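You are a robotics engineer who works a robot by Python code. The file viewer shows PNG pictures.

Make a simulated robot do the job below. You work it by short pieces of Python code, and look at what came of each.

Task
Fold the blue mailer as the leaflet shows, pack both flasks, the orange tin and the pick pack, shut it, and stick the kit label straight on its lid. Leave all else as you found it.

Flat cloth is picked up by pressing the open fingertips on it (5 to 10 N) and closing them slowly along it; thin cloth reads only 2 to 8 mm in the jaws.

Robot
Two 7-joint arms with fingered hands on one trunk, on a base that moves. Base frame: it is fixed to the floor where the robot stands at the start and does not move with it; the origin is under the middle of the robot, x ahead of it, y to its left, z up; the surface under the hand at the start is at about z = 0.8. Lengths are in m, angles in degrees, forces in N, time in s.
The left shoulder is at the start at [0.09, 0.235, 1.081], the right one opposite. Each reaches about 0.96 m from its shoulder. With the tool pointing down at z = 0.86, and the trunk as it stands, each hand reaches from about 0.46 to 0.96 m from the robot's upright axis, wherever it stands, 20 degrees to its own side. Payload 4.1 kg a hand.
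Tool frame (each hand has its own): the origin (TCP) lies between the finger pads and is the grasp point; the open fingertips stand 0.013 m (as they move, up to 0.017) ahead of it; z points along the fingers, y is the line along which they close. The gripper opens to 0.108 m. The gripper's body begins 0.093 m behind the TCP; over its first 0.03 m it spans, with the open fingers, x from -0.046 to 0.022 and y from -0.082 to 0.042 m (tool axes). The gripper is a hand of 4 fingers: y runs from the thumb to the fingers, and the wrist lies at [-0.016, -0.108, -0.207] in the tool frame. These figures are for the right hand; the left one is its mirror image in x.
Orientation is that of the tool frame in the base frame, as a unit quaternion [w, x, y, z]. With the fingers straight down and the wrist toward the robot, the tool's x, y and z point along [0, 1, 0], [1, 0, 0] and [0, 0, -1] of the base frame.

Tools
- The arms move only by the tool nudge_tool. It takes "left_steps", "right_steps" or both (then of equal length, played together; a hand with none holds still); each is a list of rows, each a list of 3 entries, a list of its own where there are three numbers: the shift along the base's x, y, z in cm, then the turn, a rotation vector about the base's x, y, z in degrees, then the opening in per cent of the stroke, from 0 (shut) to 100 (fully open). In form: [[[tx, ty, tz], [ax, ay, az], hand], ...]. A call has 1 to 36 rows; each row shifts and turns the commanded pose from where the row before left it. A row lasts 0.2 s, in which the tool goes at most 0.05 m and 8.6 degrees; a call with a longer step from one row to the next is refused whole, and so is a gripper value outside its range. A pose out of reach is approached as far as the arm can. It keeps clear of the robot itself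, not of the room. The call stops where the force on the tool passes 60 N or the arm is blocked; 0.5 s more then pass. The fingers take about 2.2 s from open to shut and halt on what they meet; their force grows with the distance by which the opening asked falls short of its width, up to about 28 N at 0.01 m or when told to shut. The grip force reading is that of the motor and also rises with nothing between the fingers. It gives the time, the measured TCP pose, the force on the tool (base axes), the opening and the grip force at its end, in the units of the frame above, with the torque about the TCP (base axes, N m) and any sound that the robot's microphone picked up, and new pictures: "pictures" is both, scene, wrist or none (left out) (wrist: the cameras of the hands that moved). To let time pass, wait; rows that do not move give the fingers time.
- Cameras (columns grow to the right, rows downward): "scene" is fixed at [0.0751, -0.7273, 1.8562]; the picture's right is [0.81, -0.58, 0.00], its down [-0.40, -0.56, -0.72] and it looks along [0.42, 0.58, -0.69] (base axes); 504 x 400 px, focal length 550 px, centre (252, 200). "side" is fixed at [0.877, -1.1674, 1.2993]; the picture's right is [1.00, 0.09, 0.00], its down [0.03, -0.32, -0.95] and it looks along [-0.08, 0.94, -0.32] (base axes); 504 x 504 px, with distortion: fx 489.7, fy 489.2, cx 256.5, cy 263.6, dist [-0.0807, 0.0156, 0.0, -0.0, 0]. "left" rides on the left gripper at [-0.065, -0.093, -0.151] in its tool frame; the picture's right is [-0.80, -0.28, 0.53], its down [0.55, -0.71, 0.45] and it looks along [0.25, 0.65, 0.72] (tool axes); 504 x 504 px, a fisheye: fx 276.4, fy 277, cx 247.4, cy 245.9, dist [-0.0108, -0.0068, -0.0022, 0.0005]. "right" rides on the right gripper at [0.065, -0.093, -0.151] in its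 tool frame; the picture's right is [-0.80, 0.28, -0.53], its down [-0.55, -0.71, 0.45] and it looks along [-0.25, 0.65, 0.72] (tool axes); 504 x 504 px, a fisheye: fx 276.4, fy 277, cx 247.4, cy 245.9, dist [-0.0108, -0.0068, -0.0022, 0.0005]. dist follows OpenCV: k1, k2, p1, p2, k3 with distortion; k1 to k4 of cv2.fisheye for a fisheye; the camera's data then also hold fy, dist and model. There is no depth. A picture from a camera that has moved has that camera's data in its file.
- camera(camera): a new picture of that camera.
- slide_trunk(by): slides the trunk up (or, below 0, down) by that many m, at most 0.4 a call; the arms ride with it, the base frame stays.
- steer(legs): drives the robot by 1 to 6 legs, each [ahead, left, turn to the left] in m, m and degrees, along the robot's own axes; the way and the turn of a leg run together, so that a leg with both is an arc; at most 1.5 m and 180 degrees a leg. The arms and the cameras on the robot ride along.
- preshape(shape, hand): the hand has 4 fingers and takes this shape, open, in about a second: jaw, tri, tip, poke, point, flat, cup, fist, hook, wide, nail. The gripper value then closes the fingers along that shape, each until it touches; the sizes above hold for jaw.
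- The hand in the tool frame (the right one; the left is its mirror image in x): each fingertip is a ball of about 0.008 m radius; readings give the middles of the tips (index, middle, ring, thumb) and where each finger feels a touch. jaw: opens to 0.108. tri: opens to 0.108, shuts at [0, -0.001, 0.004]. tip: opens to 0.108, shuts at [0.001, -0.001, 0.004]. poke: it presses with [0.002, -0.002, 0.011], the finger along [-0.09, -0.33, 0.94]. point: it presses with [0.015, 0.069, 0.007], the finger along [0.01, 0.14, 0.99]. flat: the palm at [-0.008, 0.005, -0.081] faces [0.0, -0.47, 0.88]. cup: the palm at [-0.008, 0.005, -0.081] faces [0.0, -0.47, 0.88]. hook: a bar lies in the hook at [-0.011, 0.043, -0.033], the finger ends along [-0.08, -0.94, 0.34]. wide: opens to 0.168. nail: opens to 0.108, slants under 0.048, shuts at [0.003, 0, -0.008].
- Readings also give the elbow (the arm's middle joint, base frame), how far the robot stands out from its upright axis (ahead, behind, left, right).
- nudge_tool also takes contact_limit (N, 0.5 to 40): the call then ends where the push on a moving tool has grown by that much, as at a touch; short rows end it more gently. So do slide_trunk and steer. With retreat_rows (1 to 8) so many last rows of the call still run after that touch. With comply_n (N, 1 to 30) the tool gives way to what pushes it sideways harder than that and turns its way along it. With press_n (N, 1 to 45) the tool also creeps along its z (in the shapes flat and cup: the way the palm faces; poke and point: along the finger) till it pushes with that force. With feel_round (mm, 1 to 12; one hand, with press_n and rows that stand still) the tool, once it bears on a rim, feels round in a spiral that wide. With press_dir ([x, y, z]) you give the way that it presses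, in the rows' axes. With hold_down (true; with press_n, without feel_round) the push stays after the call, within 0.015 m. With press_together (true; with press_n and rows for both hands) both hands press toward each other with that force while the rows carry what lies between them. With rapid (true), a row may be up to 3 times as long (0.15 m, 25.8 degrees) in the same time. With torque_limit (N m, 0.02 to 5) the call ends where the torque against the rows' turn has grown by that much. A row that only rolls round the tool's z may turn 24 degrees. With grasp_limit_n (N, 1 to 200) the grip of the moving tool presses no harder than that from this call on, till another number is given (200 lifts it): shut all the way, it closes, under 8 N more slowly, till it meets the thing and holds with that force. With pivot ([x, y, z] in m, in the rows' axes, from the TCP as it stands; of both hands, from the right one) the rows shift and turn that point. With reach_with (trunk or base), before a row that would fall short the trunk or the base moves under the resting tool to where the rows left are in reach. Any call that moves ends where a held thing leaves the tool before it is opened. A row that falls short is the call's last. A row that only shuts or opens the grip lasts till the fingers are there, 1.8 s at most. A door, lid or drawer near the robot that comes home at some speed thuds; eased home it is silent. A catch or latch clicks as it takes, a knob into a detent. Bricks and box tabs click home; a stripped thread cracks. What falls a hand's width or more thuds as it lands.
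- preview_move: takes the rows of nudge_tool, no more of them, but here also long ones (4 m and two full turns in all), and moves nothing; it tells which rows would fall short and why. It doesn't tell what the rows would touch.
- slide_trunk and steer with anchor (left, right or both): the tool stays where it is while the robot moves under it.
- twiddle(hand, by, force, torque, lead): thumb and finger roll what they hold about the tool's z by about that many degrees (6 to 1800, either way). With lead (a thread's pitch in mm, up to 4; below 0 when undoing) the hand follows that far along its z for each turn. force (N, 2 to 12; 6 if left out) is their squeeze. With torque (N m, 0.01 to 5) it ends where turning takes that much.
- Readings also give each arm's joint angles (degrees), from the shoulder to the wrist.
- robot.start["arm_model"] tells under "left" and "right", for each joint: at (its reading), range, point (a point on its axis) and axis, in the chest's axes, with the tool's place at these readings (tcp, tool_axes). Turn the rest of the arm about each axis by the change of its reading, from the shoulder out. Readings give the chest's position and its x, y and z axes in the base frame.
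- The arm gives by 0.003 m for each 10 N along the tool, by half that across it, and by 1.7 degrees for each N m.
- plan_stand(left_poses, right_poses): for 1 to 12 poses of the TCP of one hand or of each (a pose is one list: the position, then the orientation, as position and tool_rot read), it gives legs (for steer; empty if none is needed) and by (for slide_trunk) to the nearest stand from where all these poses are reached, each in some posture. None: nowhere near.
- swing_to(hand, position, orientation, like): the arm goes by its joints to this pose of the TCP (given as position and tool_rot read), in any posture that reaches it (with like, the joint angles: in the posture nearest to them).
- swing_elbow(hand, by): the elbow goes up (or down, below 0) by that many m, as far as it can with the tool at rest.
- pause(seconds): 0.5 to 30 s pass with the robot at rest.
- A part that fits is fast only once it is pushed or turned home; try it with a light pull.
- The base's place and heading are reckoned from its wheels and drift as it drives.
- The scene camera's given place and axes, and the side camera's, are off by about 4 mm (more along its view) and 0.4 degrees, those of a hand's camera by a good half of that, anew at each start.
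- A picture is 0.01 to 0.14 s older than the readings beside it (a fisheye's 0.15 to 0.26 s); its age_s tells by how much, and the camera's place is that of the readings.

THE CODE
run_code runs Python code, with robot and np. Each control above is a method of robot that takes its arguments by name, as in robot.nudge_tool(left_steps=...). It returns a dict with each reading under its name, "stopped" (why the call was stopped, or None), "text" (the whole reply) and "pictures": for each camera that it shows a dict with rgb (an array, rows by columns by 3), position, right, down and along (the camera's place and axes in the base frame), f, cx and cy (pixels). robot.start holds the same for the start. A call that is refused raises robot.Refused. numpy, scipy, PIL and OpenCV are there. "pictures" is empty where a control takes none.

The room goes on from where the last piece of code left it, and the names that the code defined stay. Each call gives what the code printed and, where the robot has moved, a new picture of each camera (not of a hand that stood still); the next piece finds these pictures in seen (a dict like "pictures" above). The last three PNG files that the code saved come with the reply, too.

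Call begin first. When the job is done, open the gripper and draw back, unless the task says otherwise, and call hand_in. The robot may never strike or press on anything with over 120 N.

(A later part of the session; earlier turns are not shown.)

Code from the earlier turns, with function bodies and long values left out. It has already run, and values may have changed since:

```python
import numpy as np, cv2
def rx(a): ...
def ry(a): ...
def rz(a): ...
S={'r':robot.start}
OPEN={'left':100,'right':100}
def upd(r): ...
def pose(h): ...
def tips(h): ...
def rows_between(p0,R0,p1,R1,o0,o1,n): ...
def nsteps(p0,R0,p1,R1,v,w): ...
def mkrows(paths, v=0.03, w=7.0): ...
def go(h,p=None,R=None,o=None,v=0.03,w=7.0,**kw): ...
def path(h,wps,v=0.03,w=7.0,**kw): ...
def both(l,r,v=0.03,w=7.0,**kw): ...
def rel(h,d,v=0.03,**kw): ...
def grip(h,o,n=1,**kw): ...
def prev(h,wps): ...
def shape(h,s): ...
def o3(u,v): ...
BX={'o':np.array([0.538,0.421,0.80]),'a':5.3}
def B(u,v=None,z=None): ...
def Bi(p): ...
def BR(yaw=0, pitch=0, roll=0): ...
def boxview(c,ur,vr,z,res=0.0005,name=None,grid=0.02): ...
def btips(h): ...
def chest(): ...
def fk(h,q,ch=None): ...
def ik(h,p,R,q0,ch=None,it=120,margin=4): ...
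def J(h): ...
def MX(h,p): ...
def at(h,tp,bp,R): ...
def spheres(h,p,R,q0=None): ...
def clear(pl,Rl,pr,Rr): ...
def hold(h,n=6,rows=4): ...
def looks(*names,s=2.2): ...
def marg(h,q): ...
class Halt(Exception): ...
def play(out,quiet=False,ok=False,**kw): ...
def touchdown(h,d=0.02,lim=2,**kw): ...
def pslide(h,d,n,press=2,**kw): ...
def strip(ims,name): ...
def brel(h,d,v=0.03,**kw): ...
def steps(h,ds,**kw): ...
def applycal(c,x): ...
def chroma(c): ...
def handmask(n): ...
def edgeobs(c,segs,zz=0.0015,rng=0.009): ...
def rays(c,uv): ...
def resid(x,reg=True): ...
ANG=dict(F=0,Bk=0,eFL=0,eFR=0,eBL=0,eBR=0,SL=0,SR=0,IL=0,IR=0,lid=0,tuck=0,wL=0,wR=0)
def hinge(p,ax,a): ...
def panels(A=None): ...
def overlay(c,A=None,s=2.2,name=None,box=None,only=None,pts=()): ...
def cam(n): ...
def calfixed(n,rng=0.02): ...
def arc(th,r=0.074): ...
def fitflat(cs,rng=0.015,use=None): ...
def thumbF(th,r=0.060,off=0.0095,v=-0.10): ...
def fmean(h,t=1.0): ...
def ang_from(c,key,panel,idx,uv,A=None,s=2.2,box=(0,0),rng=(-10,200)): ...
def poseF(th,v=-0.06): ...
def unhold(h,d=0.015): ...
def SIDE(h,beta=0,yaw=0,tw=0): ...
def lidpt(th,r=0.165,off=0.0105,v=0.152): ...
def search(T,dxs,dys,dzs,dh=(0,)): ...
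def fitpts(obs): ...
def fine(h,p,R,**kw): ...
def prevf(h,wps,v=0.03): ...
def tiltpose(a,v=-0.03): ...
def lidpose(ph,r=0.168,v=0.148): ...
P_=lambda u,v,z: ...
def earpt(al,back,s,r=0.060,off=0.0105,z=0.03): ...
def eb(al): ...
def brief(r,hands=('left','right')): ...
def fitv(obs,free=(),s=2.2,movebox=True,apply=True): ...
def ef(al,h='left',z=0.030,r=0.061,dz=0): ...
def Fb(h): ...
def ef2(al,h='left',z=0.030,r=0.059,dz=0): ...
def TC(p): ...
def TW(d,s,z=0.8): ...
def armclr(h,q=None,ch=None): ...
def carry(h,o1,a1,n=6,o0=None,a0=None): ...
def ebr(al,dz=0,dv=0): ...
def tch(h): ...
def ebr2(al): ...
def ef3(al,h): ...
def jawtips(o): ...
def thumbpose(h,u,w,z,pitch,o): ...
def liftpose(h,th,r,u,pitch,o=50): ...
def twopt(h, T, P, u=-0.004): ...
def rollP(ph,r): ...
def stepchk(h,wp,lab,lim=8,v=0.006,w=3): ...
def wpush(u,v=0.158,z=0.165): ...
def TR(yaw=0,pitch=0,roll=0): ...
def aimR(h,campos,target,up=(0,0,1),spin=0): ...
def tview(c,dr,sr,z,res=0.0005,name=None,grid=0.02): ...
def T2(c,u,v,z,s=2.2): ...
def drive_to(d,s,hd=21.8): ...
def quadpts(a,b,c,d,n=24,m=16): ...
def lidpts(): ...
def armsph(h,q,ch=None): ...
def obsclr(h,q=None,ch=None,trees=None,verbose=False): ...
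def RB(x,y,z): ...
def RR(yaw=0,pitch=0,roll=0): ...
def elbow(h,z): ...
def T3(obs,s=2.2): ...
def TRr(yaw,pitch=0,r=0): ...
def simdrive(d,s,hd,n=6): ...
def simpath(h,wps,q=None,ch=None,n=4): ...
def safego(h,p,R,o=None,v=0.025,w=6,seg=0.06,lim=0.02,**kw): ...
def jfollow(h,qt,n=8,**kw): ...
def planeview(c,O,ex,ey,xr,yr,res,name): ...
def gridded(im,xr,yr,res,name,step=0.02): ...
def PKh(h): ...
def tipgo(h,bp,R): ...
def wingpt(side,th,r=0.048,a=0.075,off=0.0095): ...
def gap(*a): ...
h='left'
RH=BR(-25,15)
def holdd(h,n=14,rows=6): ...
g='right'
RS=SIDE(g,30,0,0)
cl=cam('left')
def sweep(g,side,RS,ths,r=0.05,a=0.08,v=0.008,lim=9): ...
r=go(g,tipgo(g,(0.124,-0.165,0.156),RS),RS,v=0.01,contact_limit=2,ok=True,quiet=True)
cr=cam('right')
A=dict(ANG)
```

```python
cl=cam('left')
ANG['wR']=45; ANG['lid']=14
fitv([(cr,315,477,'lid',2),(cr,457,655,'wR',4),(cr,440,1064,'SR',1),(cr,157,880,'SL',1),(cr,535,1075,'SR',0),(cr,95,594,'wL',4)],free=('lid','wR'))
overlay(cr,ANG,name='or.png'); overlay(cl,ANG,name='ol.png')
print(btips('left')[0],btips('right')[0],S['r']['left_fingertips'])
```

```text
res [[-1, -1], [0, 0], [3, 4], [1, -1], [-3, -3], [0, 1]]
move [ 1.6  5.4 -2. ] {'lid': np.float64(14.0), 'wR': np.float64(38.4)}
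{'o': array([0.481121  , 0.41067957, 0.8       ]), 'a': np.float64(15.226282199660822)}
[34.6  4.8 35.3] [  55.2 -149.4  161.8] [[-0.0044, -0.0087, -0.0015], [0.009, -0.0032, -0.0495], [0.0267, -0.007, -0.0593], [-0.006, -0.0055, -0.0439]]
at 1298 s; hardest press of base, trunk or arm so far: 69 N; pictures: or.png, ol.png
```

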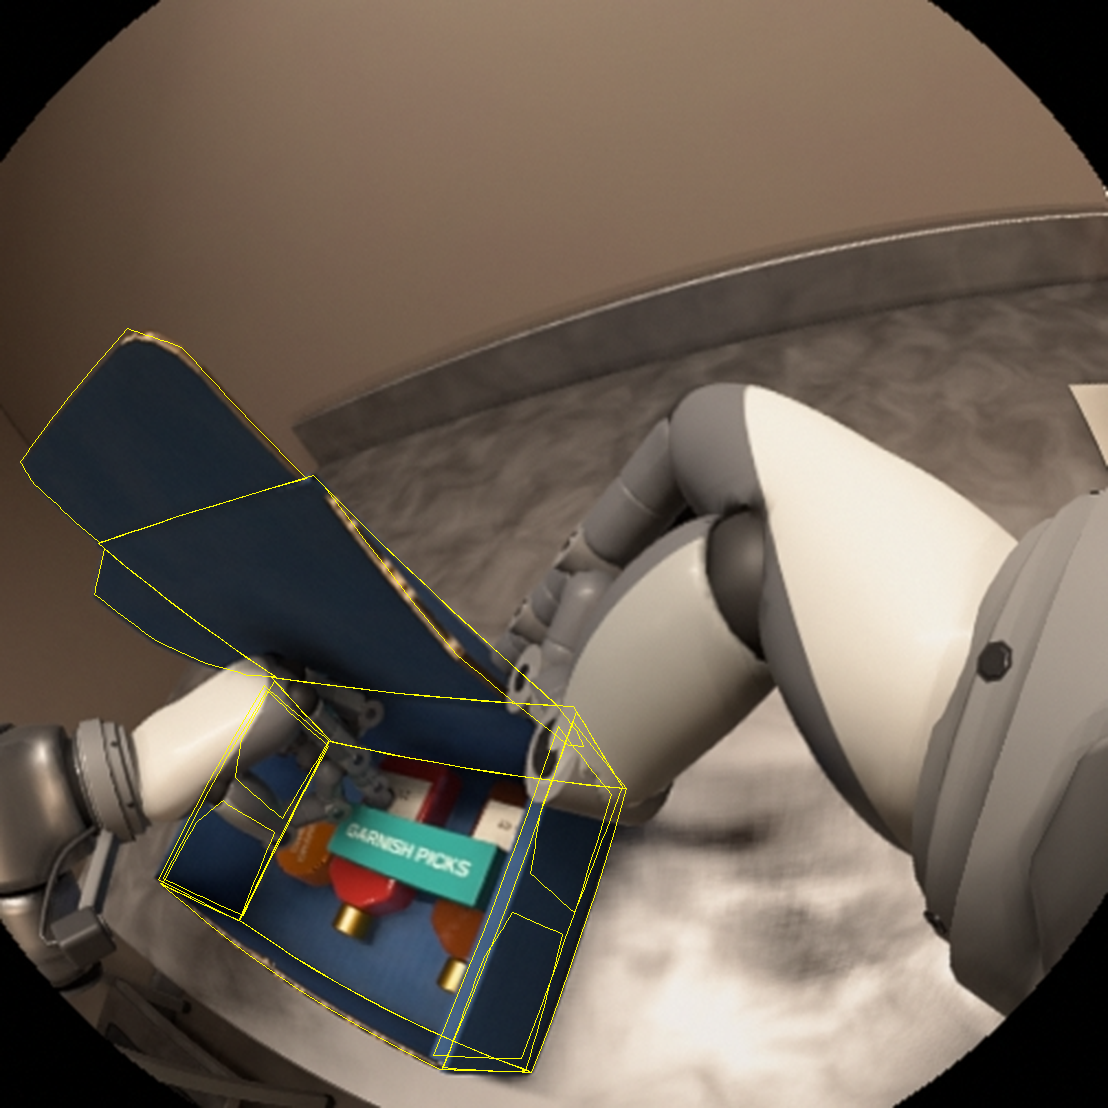

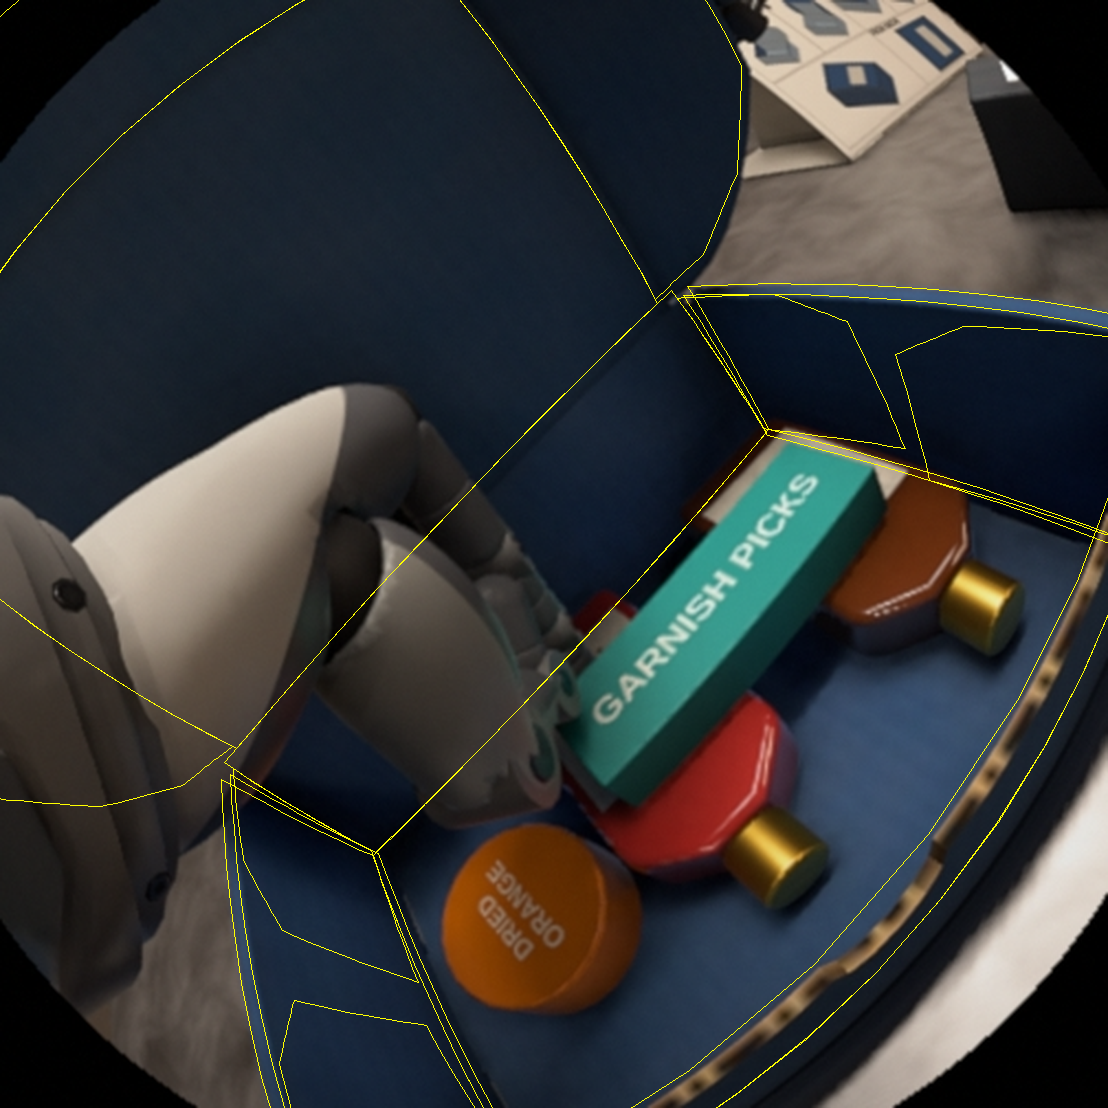

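```python
def tipsteps(g,RS,pts,v=0.006,lim=9):
    o='left' if g=='right' else 'right'
    for p in pts:
        go(g,tipgo(g,p,RS),RS,v=v,quiet=True)
        print(btips(g)[0],np.round(Fb(g),1),tch(g),'| hold',np.round(Fb(o),1),btips(o)[0])
        if np.linalg.norm(Fb(g))>lim: raise Halt('force')
tipsteps(g,RS,[(0.05,-0.140,0.158),(0.045,-0.130,0.156),(0.042,-0.120,0.155)])
cr=cam('right'); cl=cam('left'); A=dict(ANG); A['wR']=90; A['lid']=8; overlay(cr,A,name='or.png'); overlay(cl,A,name='ol.png')
```

```text
[  48.  -140.5  159.8] [ 1.7 -3.6  0.5] [[0.0053, -0.0067, 0.0063], None, None, None] | hold [-5.3 -1.8 13.7] [35.   4.8 35.2]
[  46.1 -130.3  154.9] [ 1.3 -4.9  1. ] [[0.006, 0.0023, 0.0113], None, None, None] | hold [-4.9 -2.3 14. ] [36.3  5.5 35.2]
[  49.8 -119.1  153.4] [ 0.6 -4.2  0.8] [[0.004, 0.0077, 0.0134], None, None, None] | hold [-4.8 -1.1 15.1] [34.5  6.4 35.1]
at 1301 s; hardest press of base, trunk or arm so far: 69 N; pictures: scene, right, side, or.png, ol.png
```

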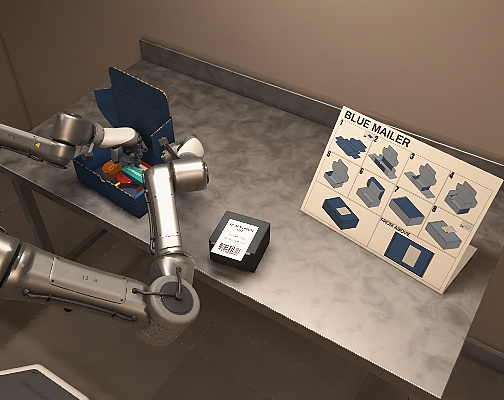

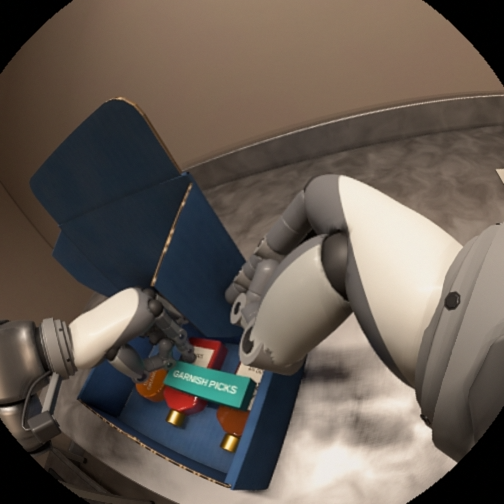

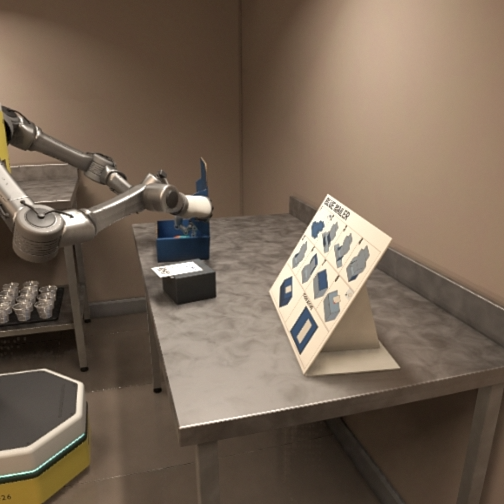

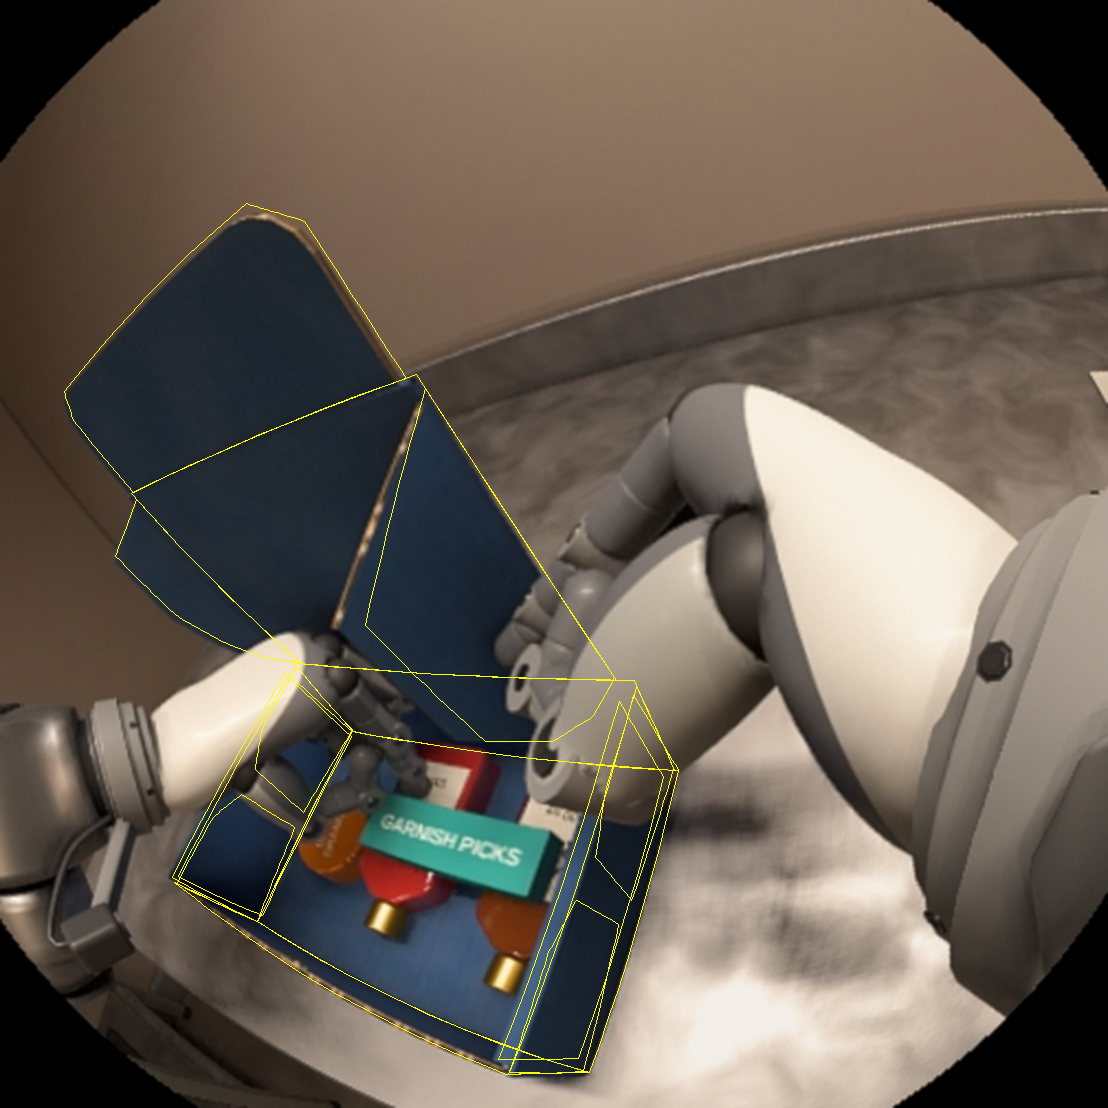

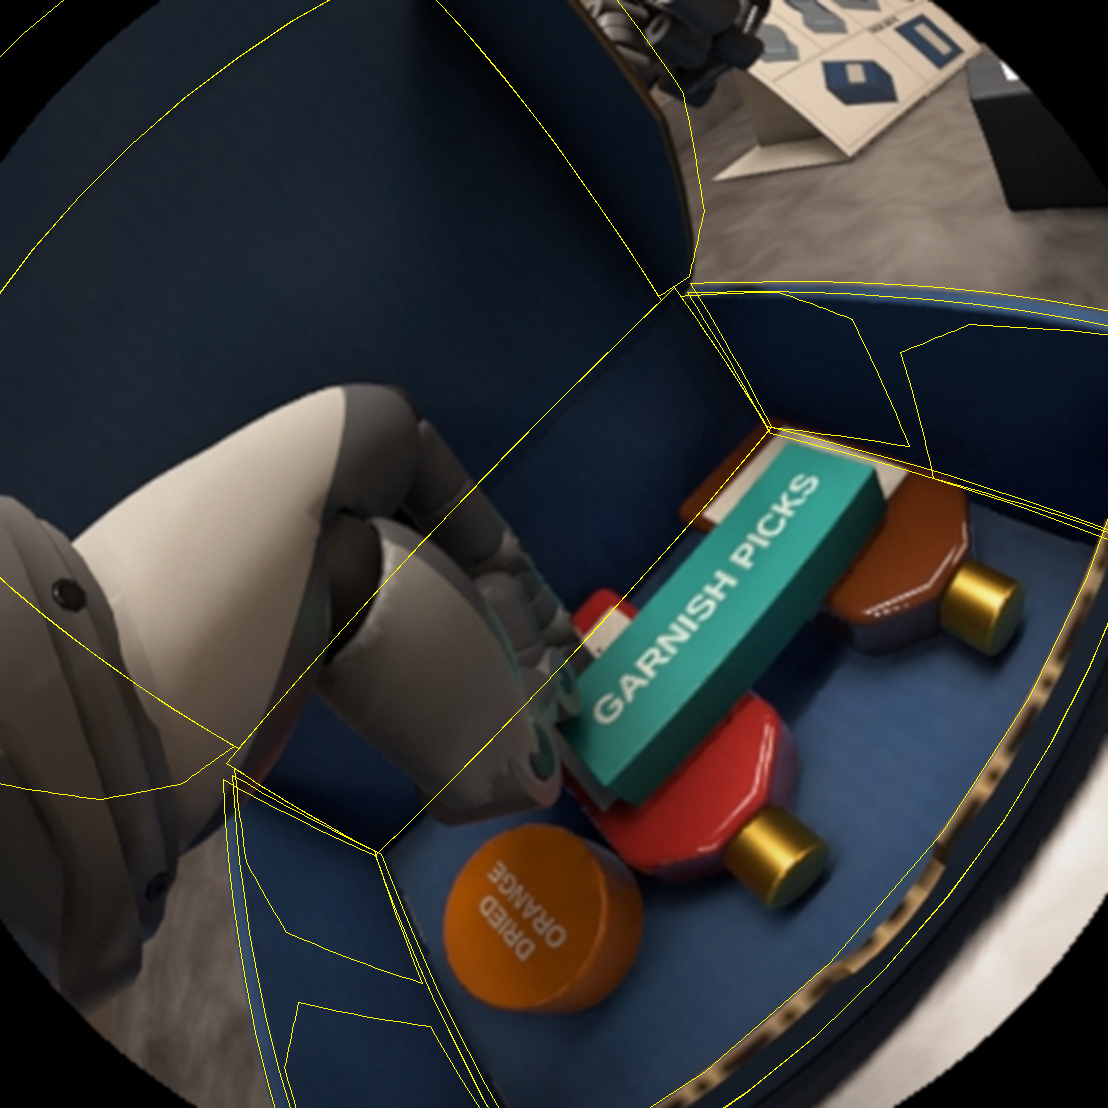

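```python
ANG['wR']=97; ANG['lid']=8
fitv([(cr,412,377,'lid',2),(cr,338,627,'wR',4),(cr,115,556,'wL',4)],free=('lid','wR'),movebox=False)
def meanF(h): return rz(-BX['a'])@np.array(S['r'][h+'_mean force'])
for s_ in (1,1,2,4,8):
    upd(robot.pause(seconds=s_)); print(round(S['r']['time'],1),np.round(meanF(g),2),btips(g)[0])
cr=cam('right'); overlay(cr,ANG,name='or.png',only=('wR','lid','tuck'))
```

```text
res [[3, 0], [0, 0], [0, 1]]
move [] {'lid': np.float64(8.5), 'wR': np.float64(99.7)}
{'o': array([0.481121  , 0.41067957, 0.8       ]), 'a': np.float64(15.226282199660822)}
1301.7 [ 0.6  -2.43  0.13] [  42.1 -119.9  154.5]
1302.7 [ 0.36 -2.16  0.62] [  42.8 -120.7  154.8]
1304.7 [-0.05 -1.81  0.29] [  42.9 -120.5  154.5]
1308.7 [-0.17 -1.06  0.17] [  36.5 -121.4  156.3]
1316.7 [ 0.13 -0.83 -0.26] [  36.9 -122.5  156.5]
at 1317 s; hardest press of base, trunk or arm so far: 69 N; pictures: scene, side, or.png
```

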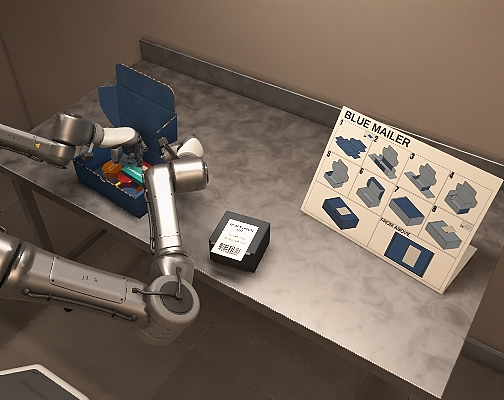

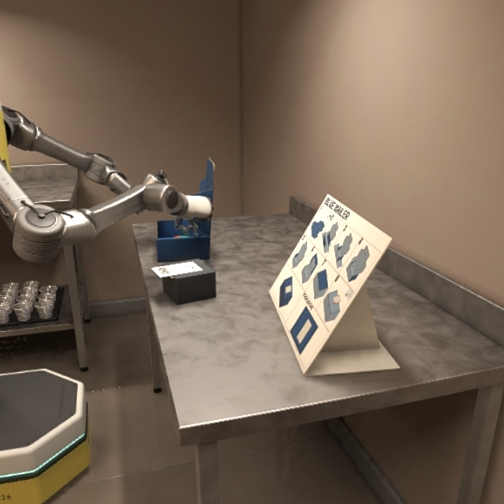

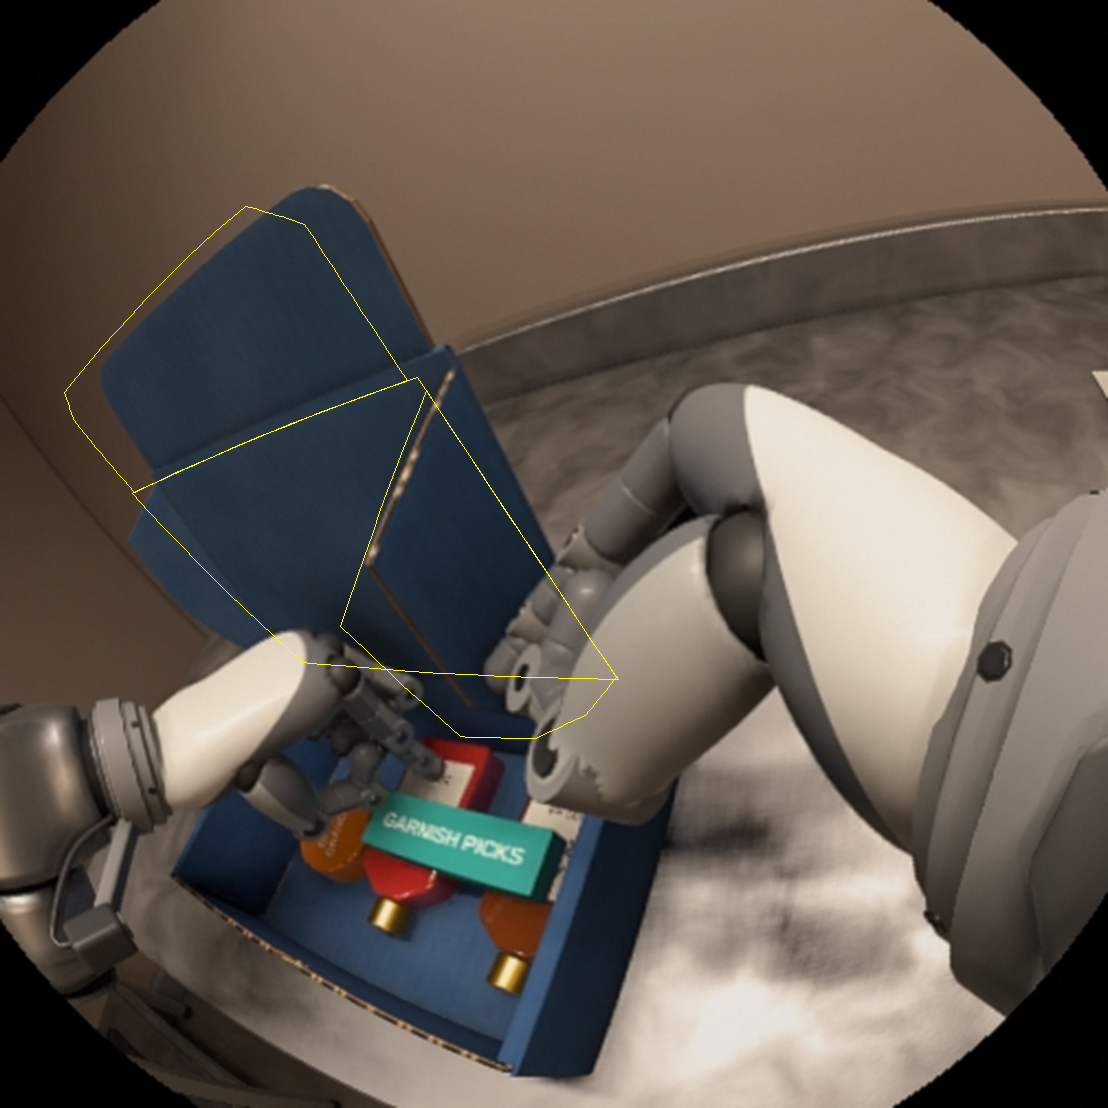

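```python
fitv([(cr,447,345,'lid',2),(cr,370,564,'wR',4),(cr,128,541,'wL',4)],free=('lid','wR'),movebox=False)
tipsteps(g,RS,[(0.042,-0.14,0.155),(0.04,-0.17,0.16)])
upd(robot.pause(seconds=2))
cr=cam('right'); A=dict(ANG); A['wR']=85; overlay(cr,A,name='or.png',only=('wR','lid','tuck','SR','IR'))
```

```text
res [[-1, 2], [0, 0], [1, -3]]
move [] {'lid': np.float64(1.8), 'wR': np.float64(93.0)}
{'o': array([0.481121  , 0.41067957, 0.8       ]), 'a': np.float64(15.226282199660822)}
[  50.  -136.3  154.1] [-0.2  1.1 -0.1] None | hold [ 0.7 -0.7 12.9] [47.7  5.2 34.1]
[  43.1 -168.5  159.9] [-0.8  0.   0.4] None | hold [-1.8  0.6 13.8] [48.2  4.8 33.8]
at 1322 s; hardest press of base, trunk or arm so far: 69 N; pictures: scene, right, side, or.png
```

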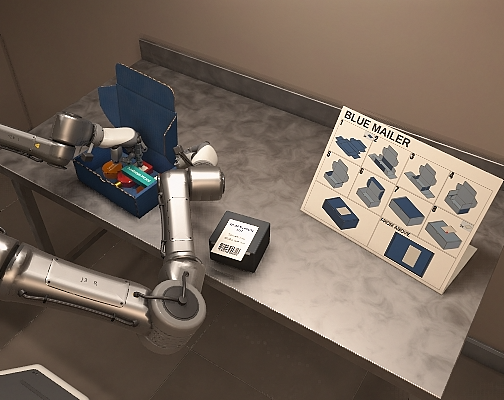

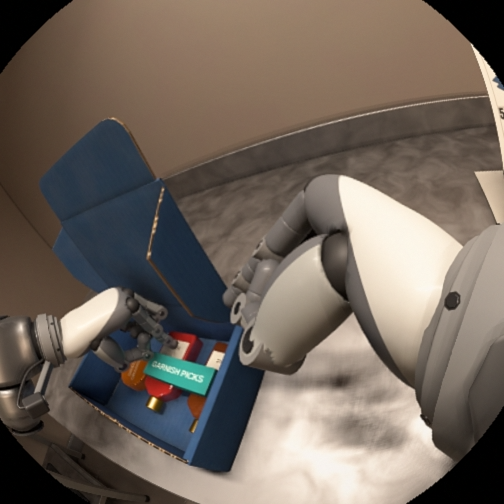

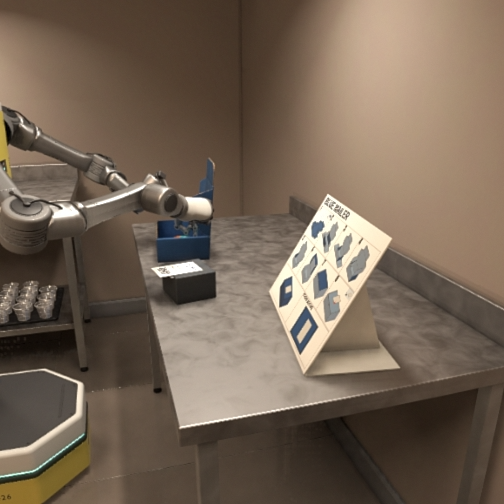

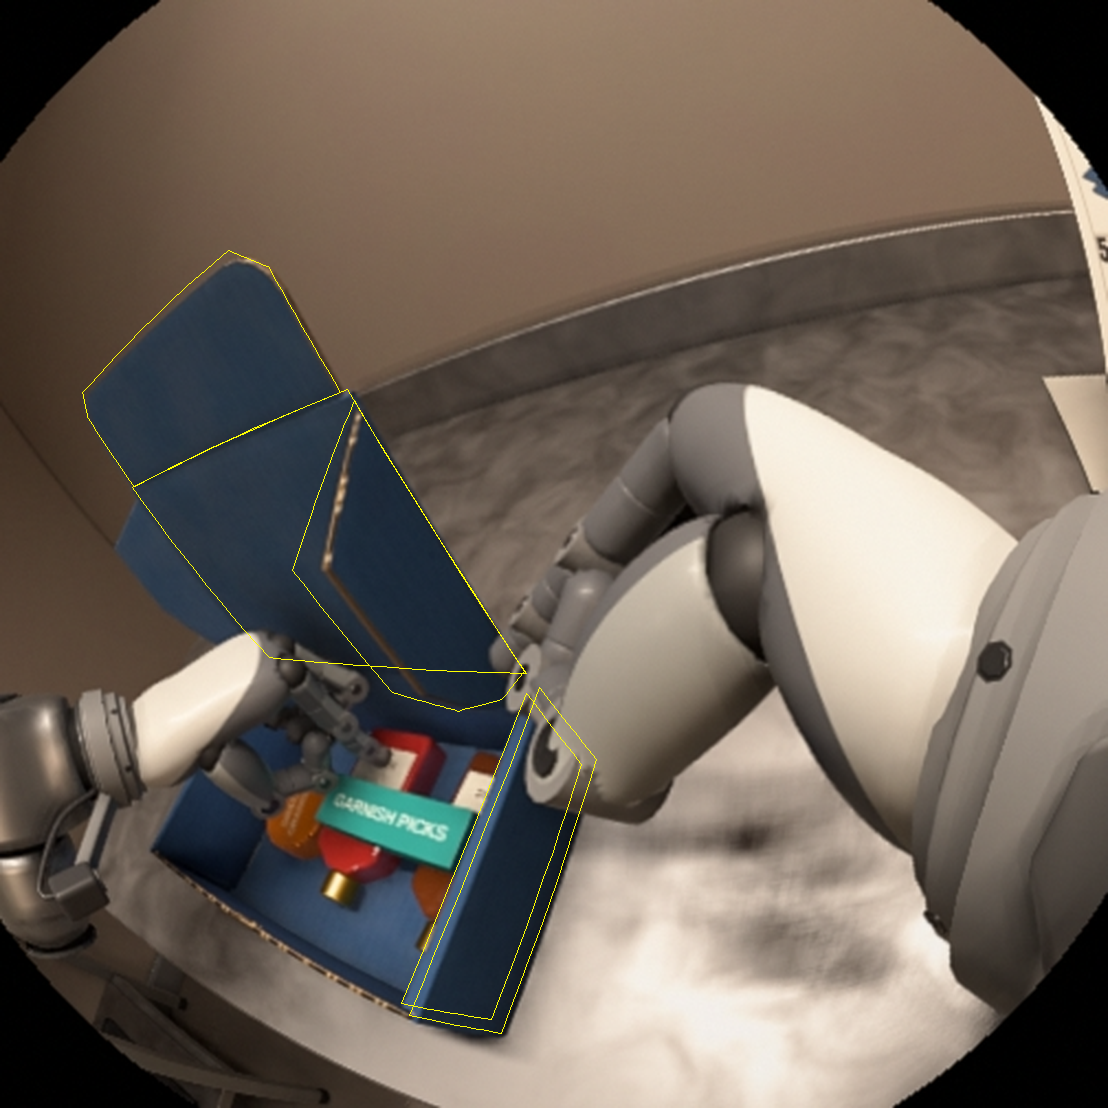

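```python
ANG['wR']=75
fitv([(cr,352,393,'lid',2),(cr,327,572,'wR',4),(cr,117,548,'wL',4)],free=('lid','wR'),movebox=False)
cl=cam('left'); overlay(cl,ANG,name='ol.png',only=('wR','lid','SR','IR'))
```

```text
res [[-9, 0], [-1, -4], [-5, 0]]
move [] {'lid': np.float64(2.9), 'wR': np.float64(71.2)}
{'o': array([0.481121  , 0.41067957, 0.8       ]), 'a': np.float64(15.226282199660822)}
at 1322 s; hardest press of base, trunk or arm so far: 69 N; pictures: ol.png
```

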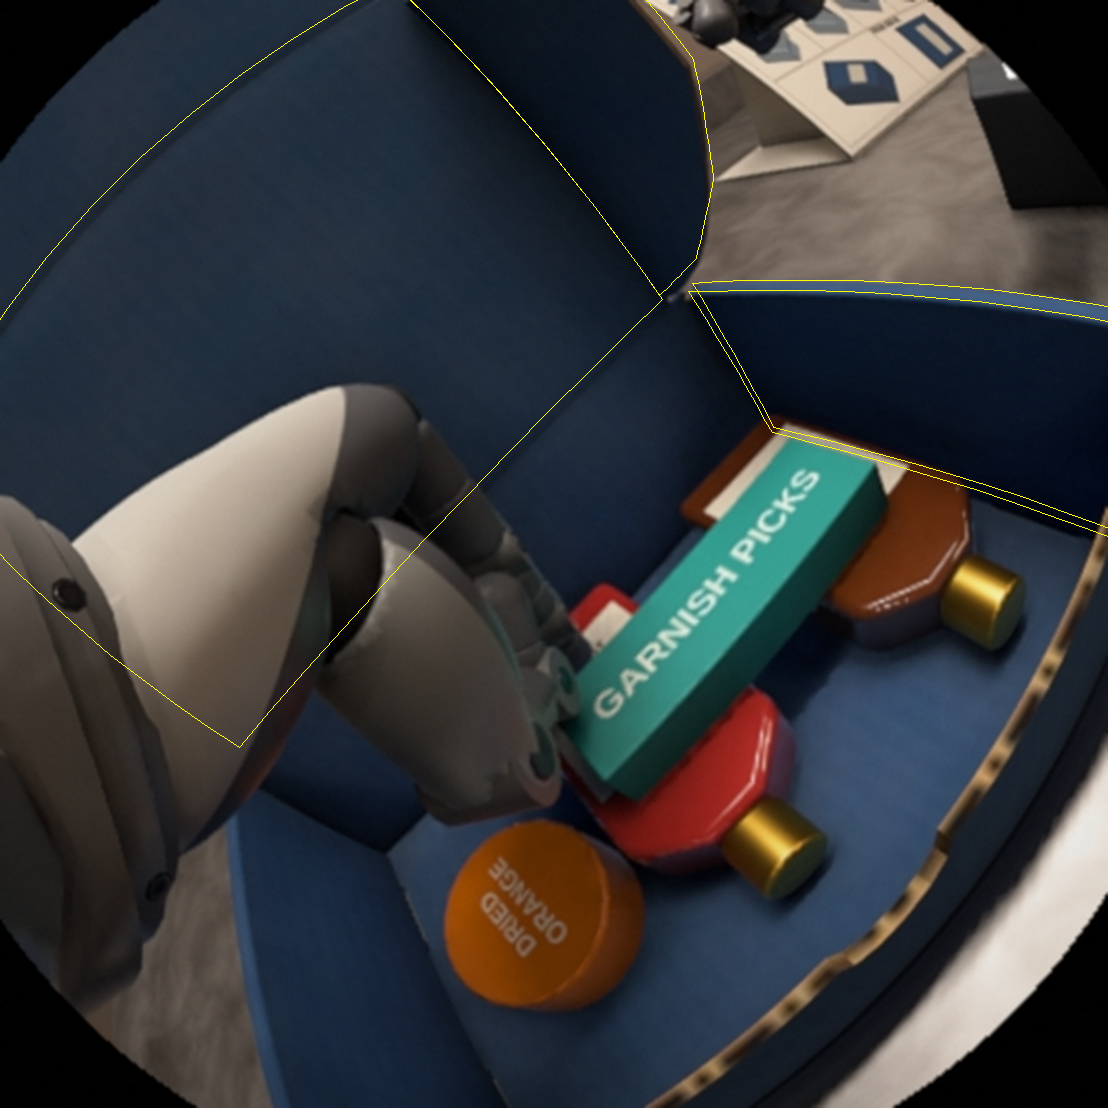

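```python
ANG['lid']=2
sweep(g,'R',RS,[65,85,100,113],v=0.005)
upd(robot.pause(seconds=2)); print(np.round(meanF(g),2),btips(g)[0])
cr1=cam('right'); A=dict(ANG); A['wR']=115; overlay(cr1,A,name='or1.png',only=('wR','lid','tuck','SR','IR'))
sweep(g,'R',RS,[95,70],v=0.006)
tipsteps(g,RS,[(0.04,-0.17,0.16)])
upd(robot.pause(seconds=2))
cr=cam('right'); A['wR']=87; overlay(cr,A,name='or.png',only=('wR','lid','tuck','SR','IR'))
```

```text
65 [  52.6 -144.2  157.5] [-0.  -1.2 -0.5] None | hold [-2.5  1.3 14.2] [[-0.004, 0.007, 0.0123], None, None, None]
85 [  44.2 -128.7  160.4] [ 0.6 -0.9  0.8] [[0.0047, 0.0032, 0.0125], None, None, None] | hold [-3.1  0.1 13.4] [[-0.0039, 0.0062, 0.012], None, None, None]
100 [  44.8 -115.5  157.5] [-0.1 -1.7  0.9] [[0.0051, 0.0039, 0.0116], None, None, None] | hold [-4.1  1.2 14.2] [[-0.0043, 0.0082, 0.0123], None, None, None]
113 [  48.5 -103.1  159.1] [ 0.6 -1.4 -0.5] [[0.0052, 0.005, 0.0114], None, None, None] | hold [-3.8  2.5 14.4] [[-0.0038, 0.0081, 0.0116], None, None, None]
[-0.43 -1.43  0.09] [  45.2 -103.4  160. ]
95 [  46.  -119.8  160.1] [ 0.1 -0.1 -1.2] [[0.005, 0.0051, 0.0122], None, None, None] | hold [-2.5  0.4 13.5] [[-0.0034, 0.0073, 0.0121], None, None, None]
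70 [  50.  -137.7  159.8] [-0.8  0.   0.3] None | hold [-2.4  1.2 14.4] [[-0.0037, 0.008, 0.0118], None, None, None]
[  41.3 -171.   159.5] [-0.7 -0.1 -0.2] None | hold [-3.   1.6 15. ] [49.7  4.2 33.8]
at 1335 s; hardest press of base, trunk or arm so far: 69 N; pictures: scene, side, or1.png, or.png
```

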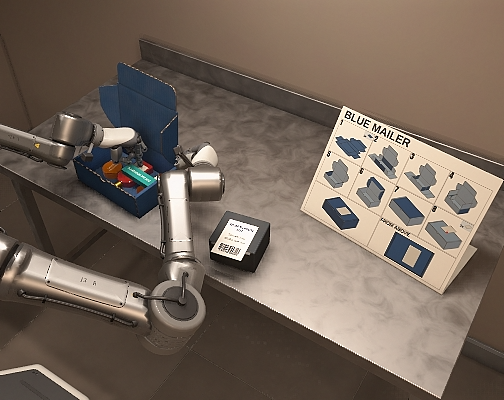

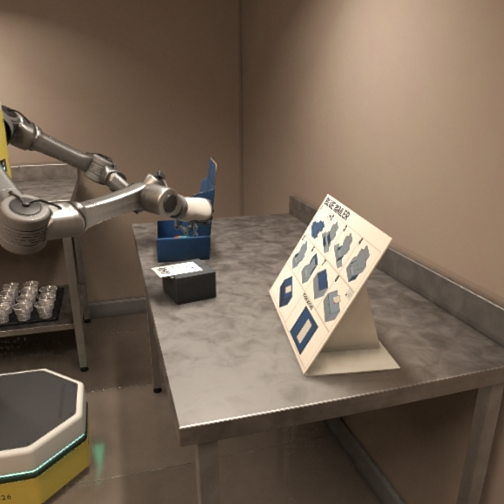

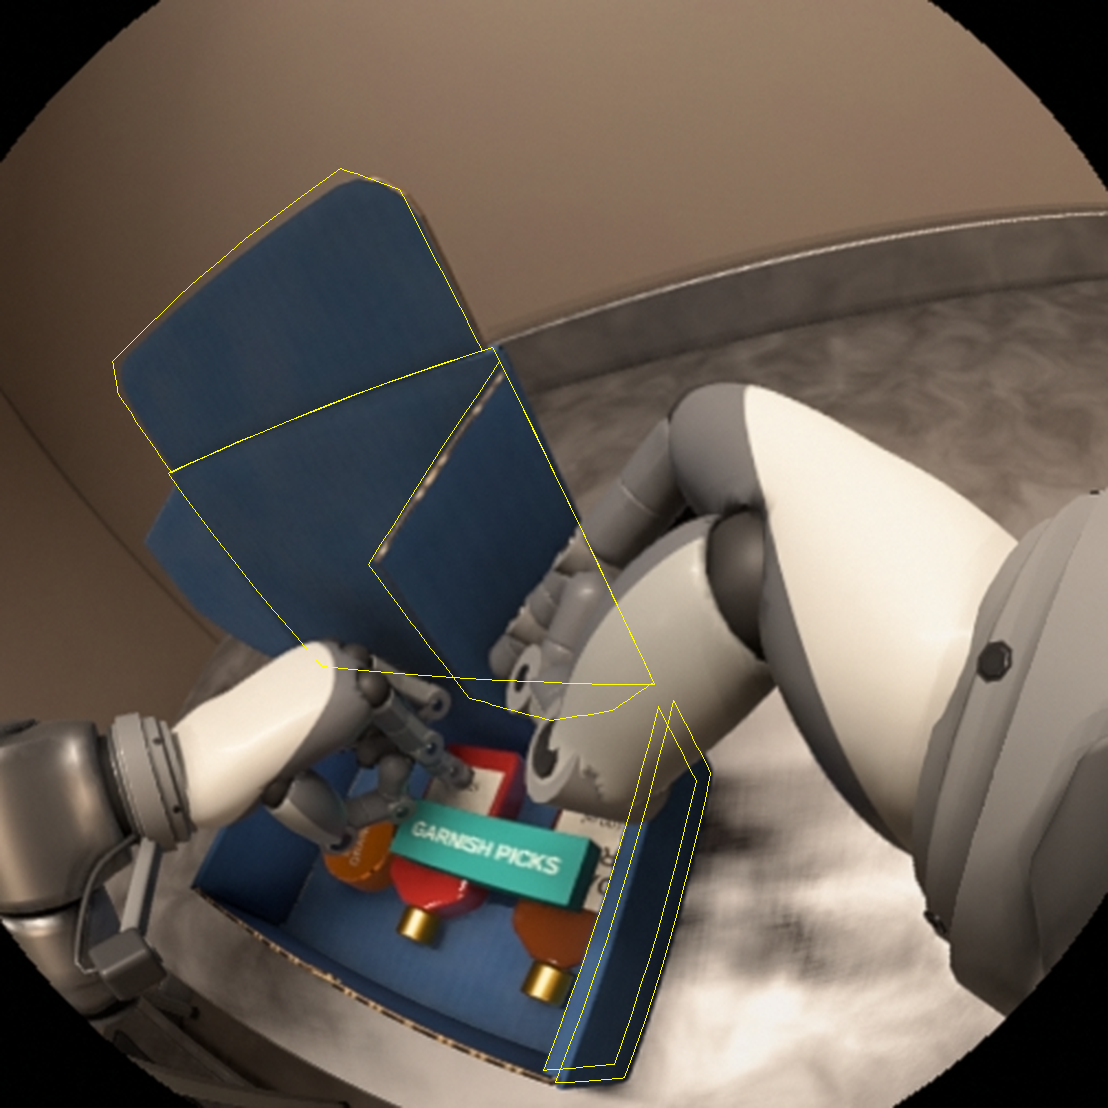

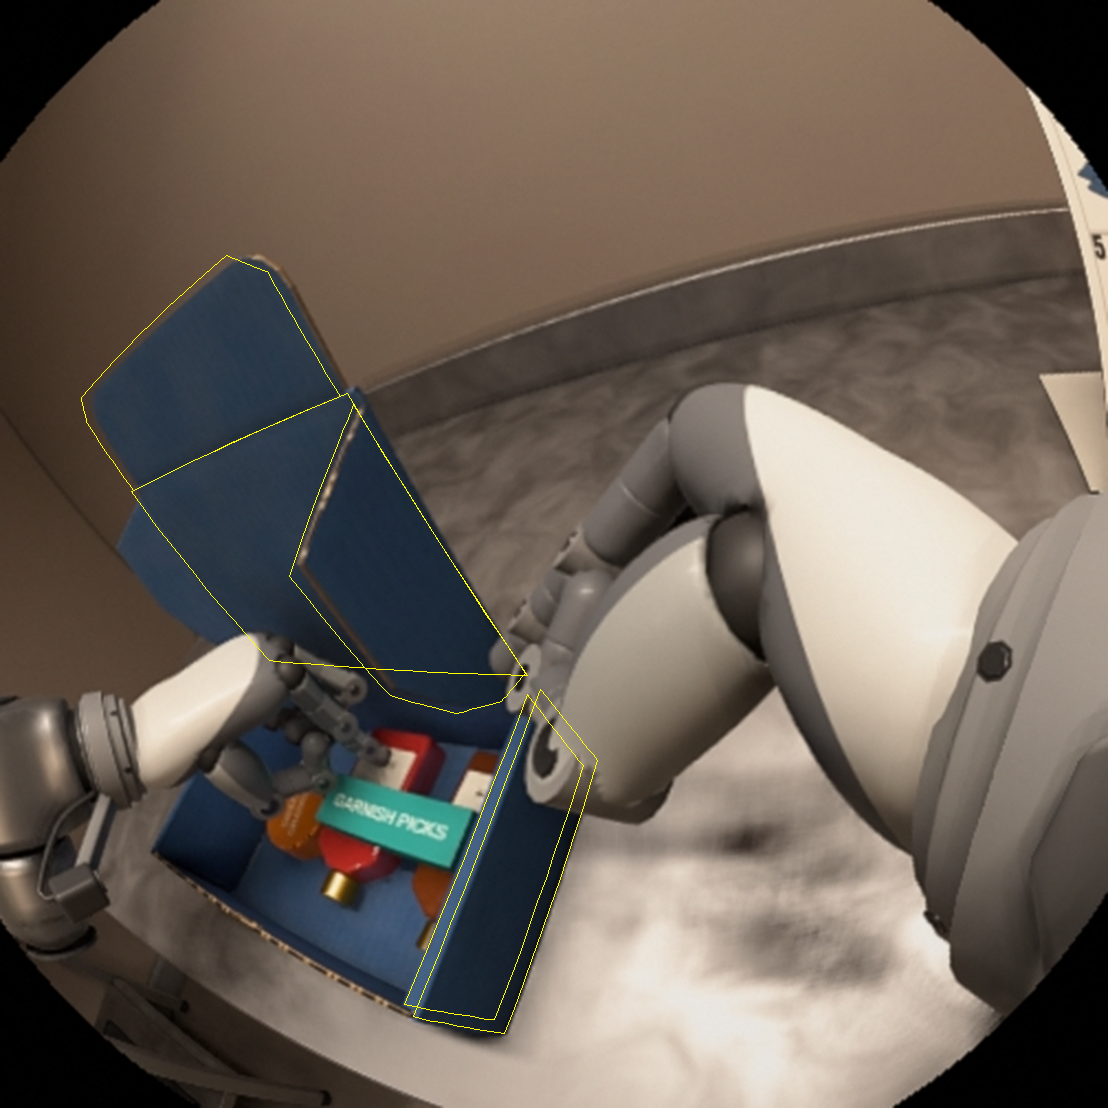

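```python
ANG['wR']=85; ANG['lid']=1
go('left',tipgo('left',(0.040,0.006,0.06),RH),RH,v=0.006,quiet=True,ok=True)
go('left',tipgo('left',(0.02,0.01,0.11),RH),RH,v=0.012,quiet=True)
safego('left',tipgo('left',(-0.02,0.06,0.17),RH),RH,v=0.025,lim=0.0)
RSL=SIDE('left',30,0,0)
safego('left',tipgo('left',(0.01,0.23,0.19),RSL),RSL,v=0.03,lim=0.0)
RHR=BR(25,15)
safego('right',tipgo('right',(-0.03,-0.18,0.18),RS),RS,v=0.025,lim=0.0)
safego('right',tipgo('right',(-0.04,-0.10,0.17),RHR),RHR,v=0.025,lim=0.0)
cl=cam('left'); cr=cam('right'); overlay(cl,ANG,name='ol.png'); overlay(cr,ANG,name='or.png')
```

```text
left [0.1253 0.0946 0.9721] {'leaf': 0.568, 'lid': 0.081, 'disp': 0.384, 'wall': 0.539, 'table': 0.261} [60, 48, -71, 119, 24, -59, 66] 1.1217
left [0.172  0.2572 0.9885] {'leaf': 0.719, 'lid': 0.087, 'disp': 0.551, 'wall': 0.475, 'table': 0.208} [48, 66, -54, 101, 110, -22, 35] 1.1503
right [ 0.0861 -0.1531  0.9795] {'leaf': 0.319, 'lid': 0.083, 'disp': 0.104, 'wall': 0.572, 'table': 0.218} [17, 62, -27, 122, 60, -30, 74] 1.0464
right [ 0.088  -0.0731  0.9763] {'leaf': 0.435, 'lid': 0.037, 'disp': 0.204, 'wall': 0.578, 'table': 0.277} [42, 52, -53, 130, 21, -72, 61] 1.0615
at 1351 s; hardest press of base, trunk or arm so far: 69 N; pictures: scene, right, left, side, ol.png, or.png
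```

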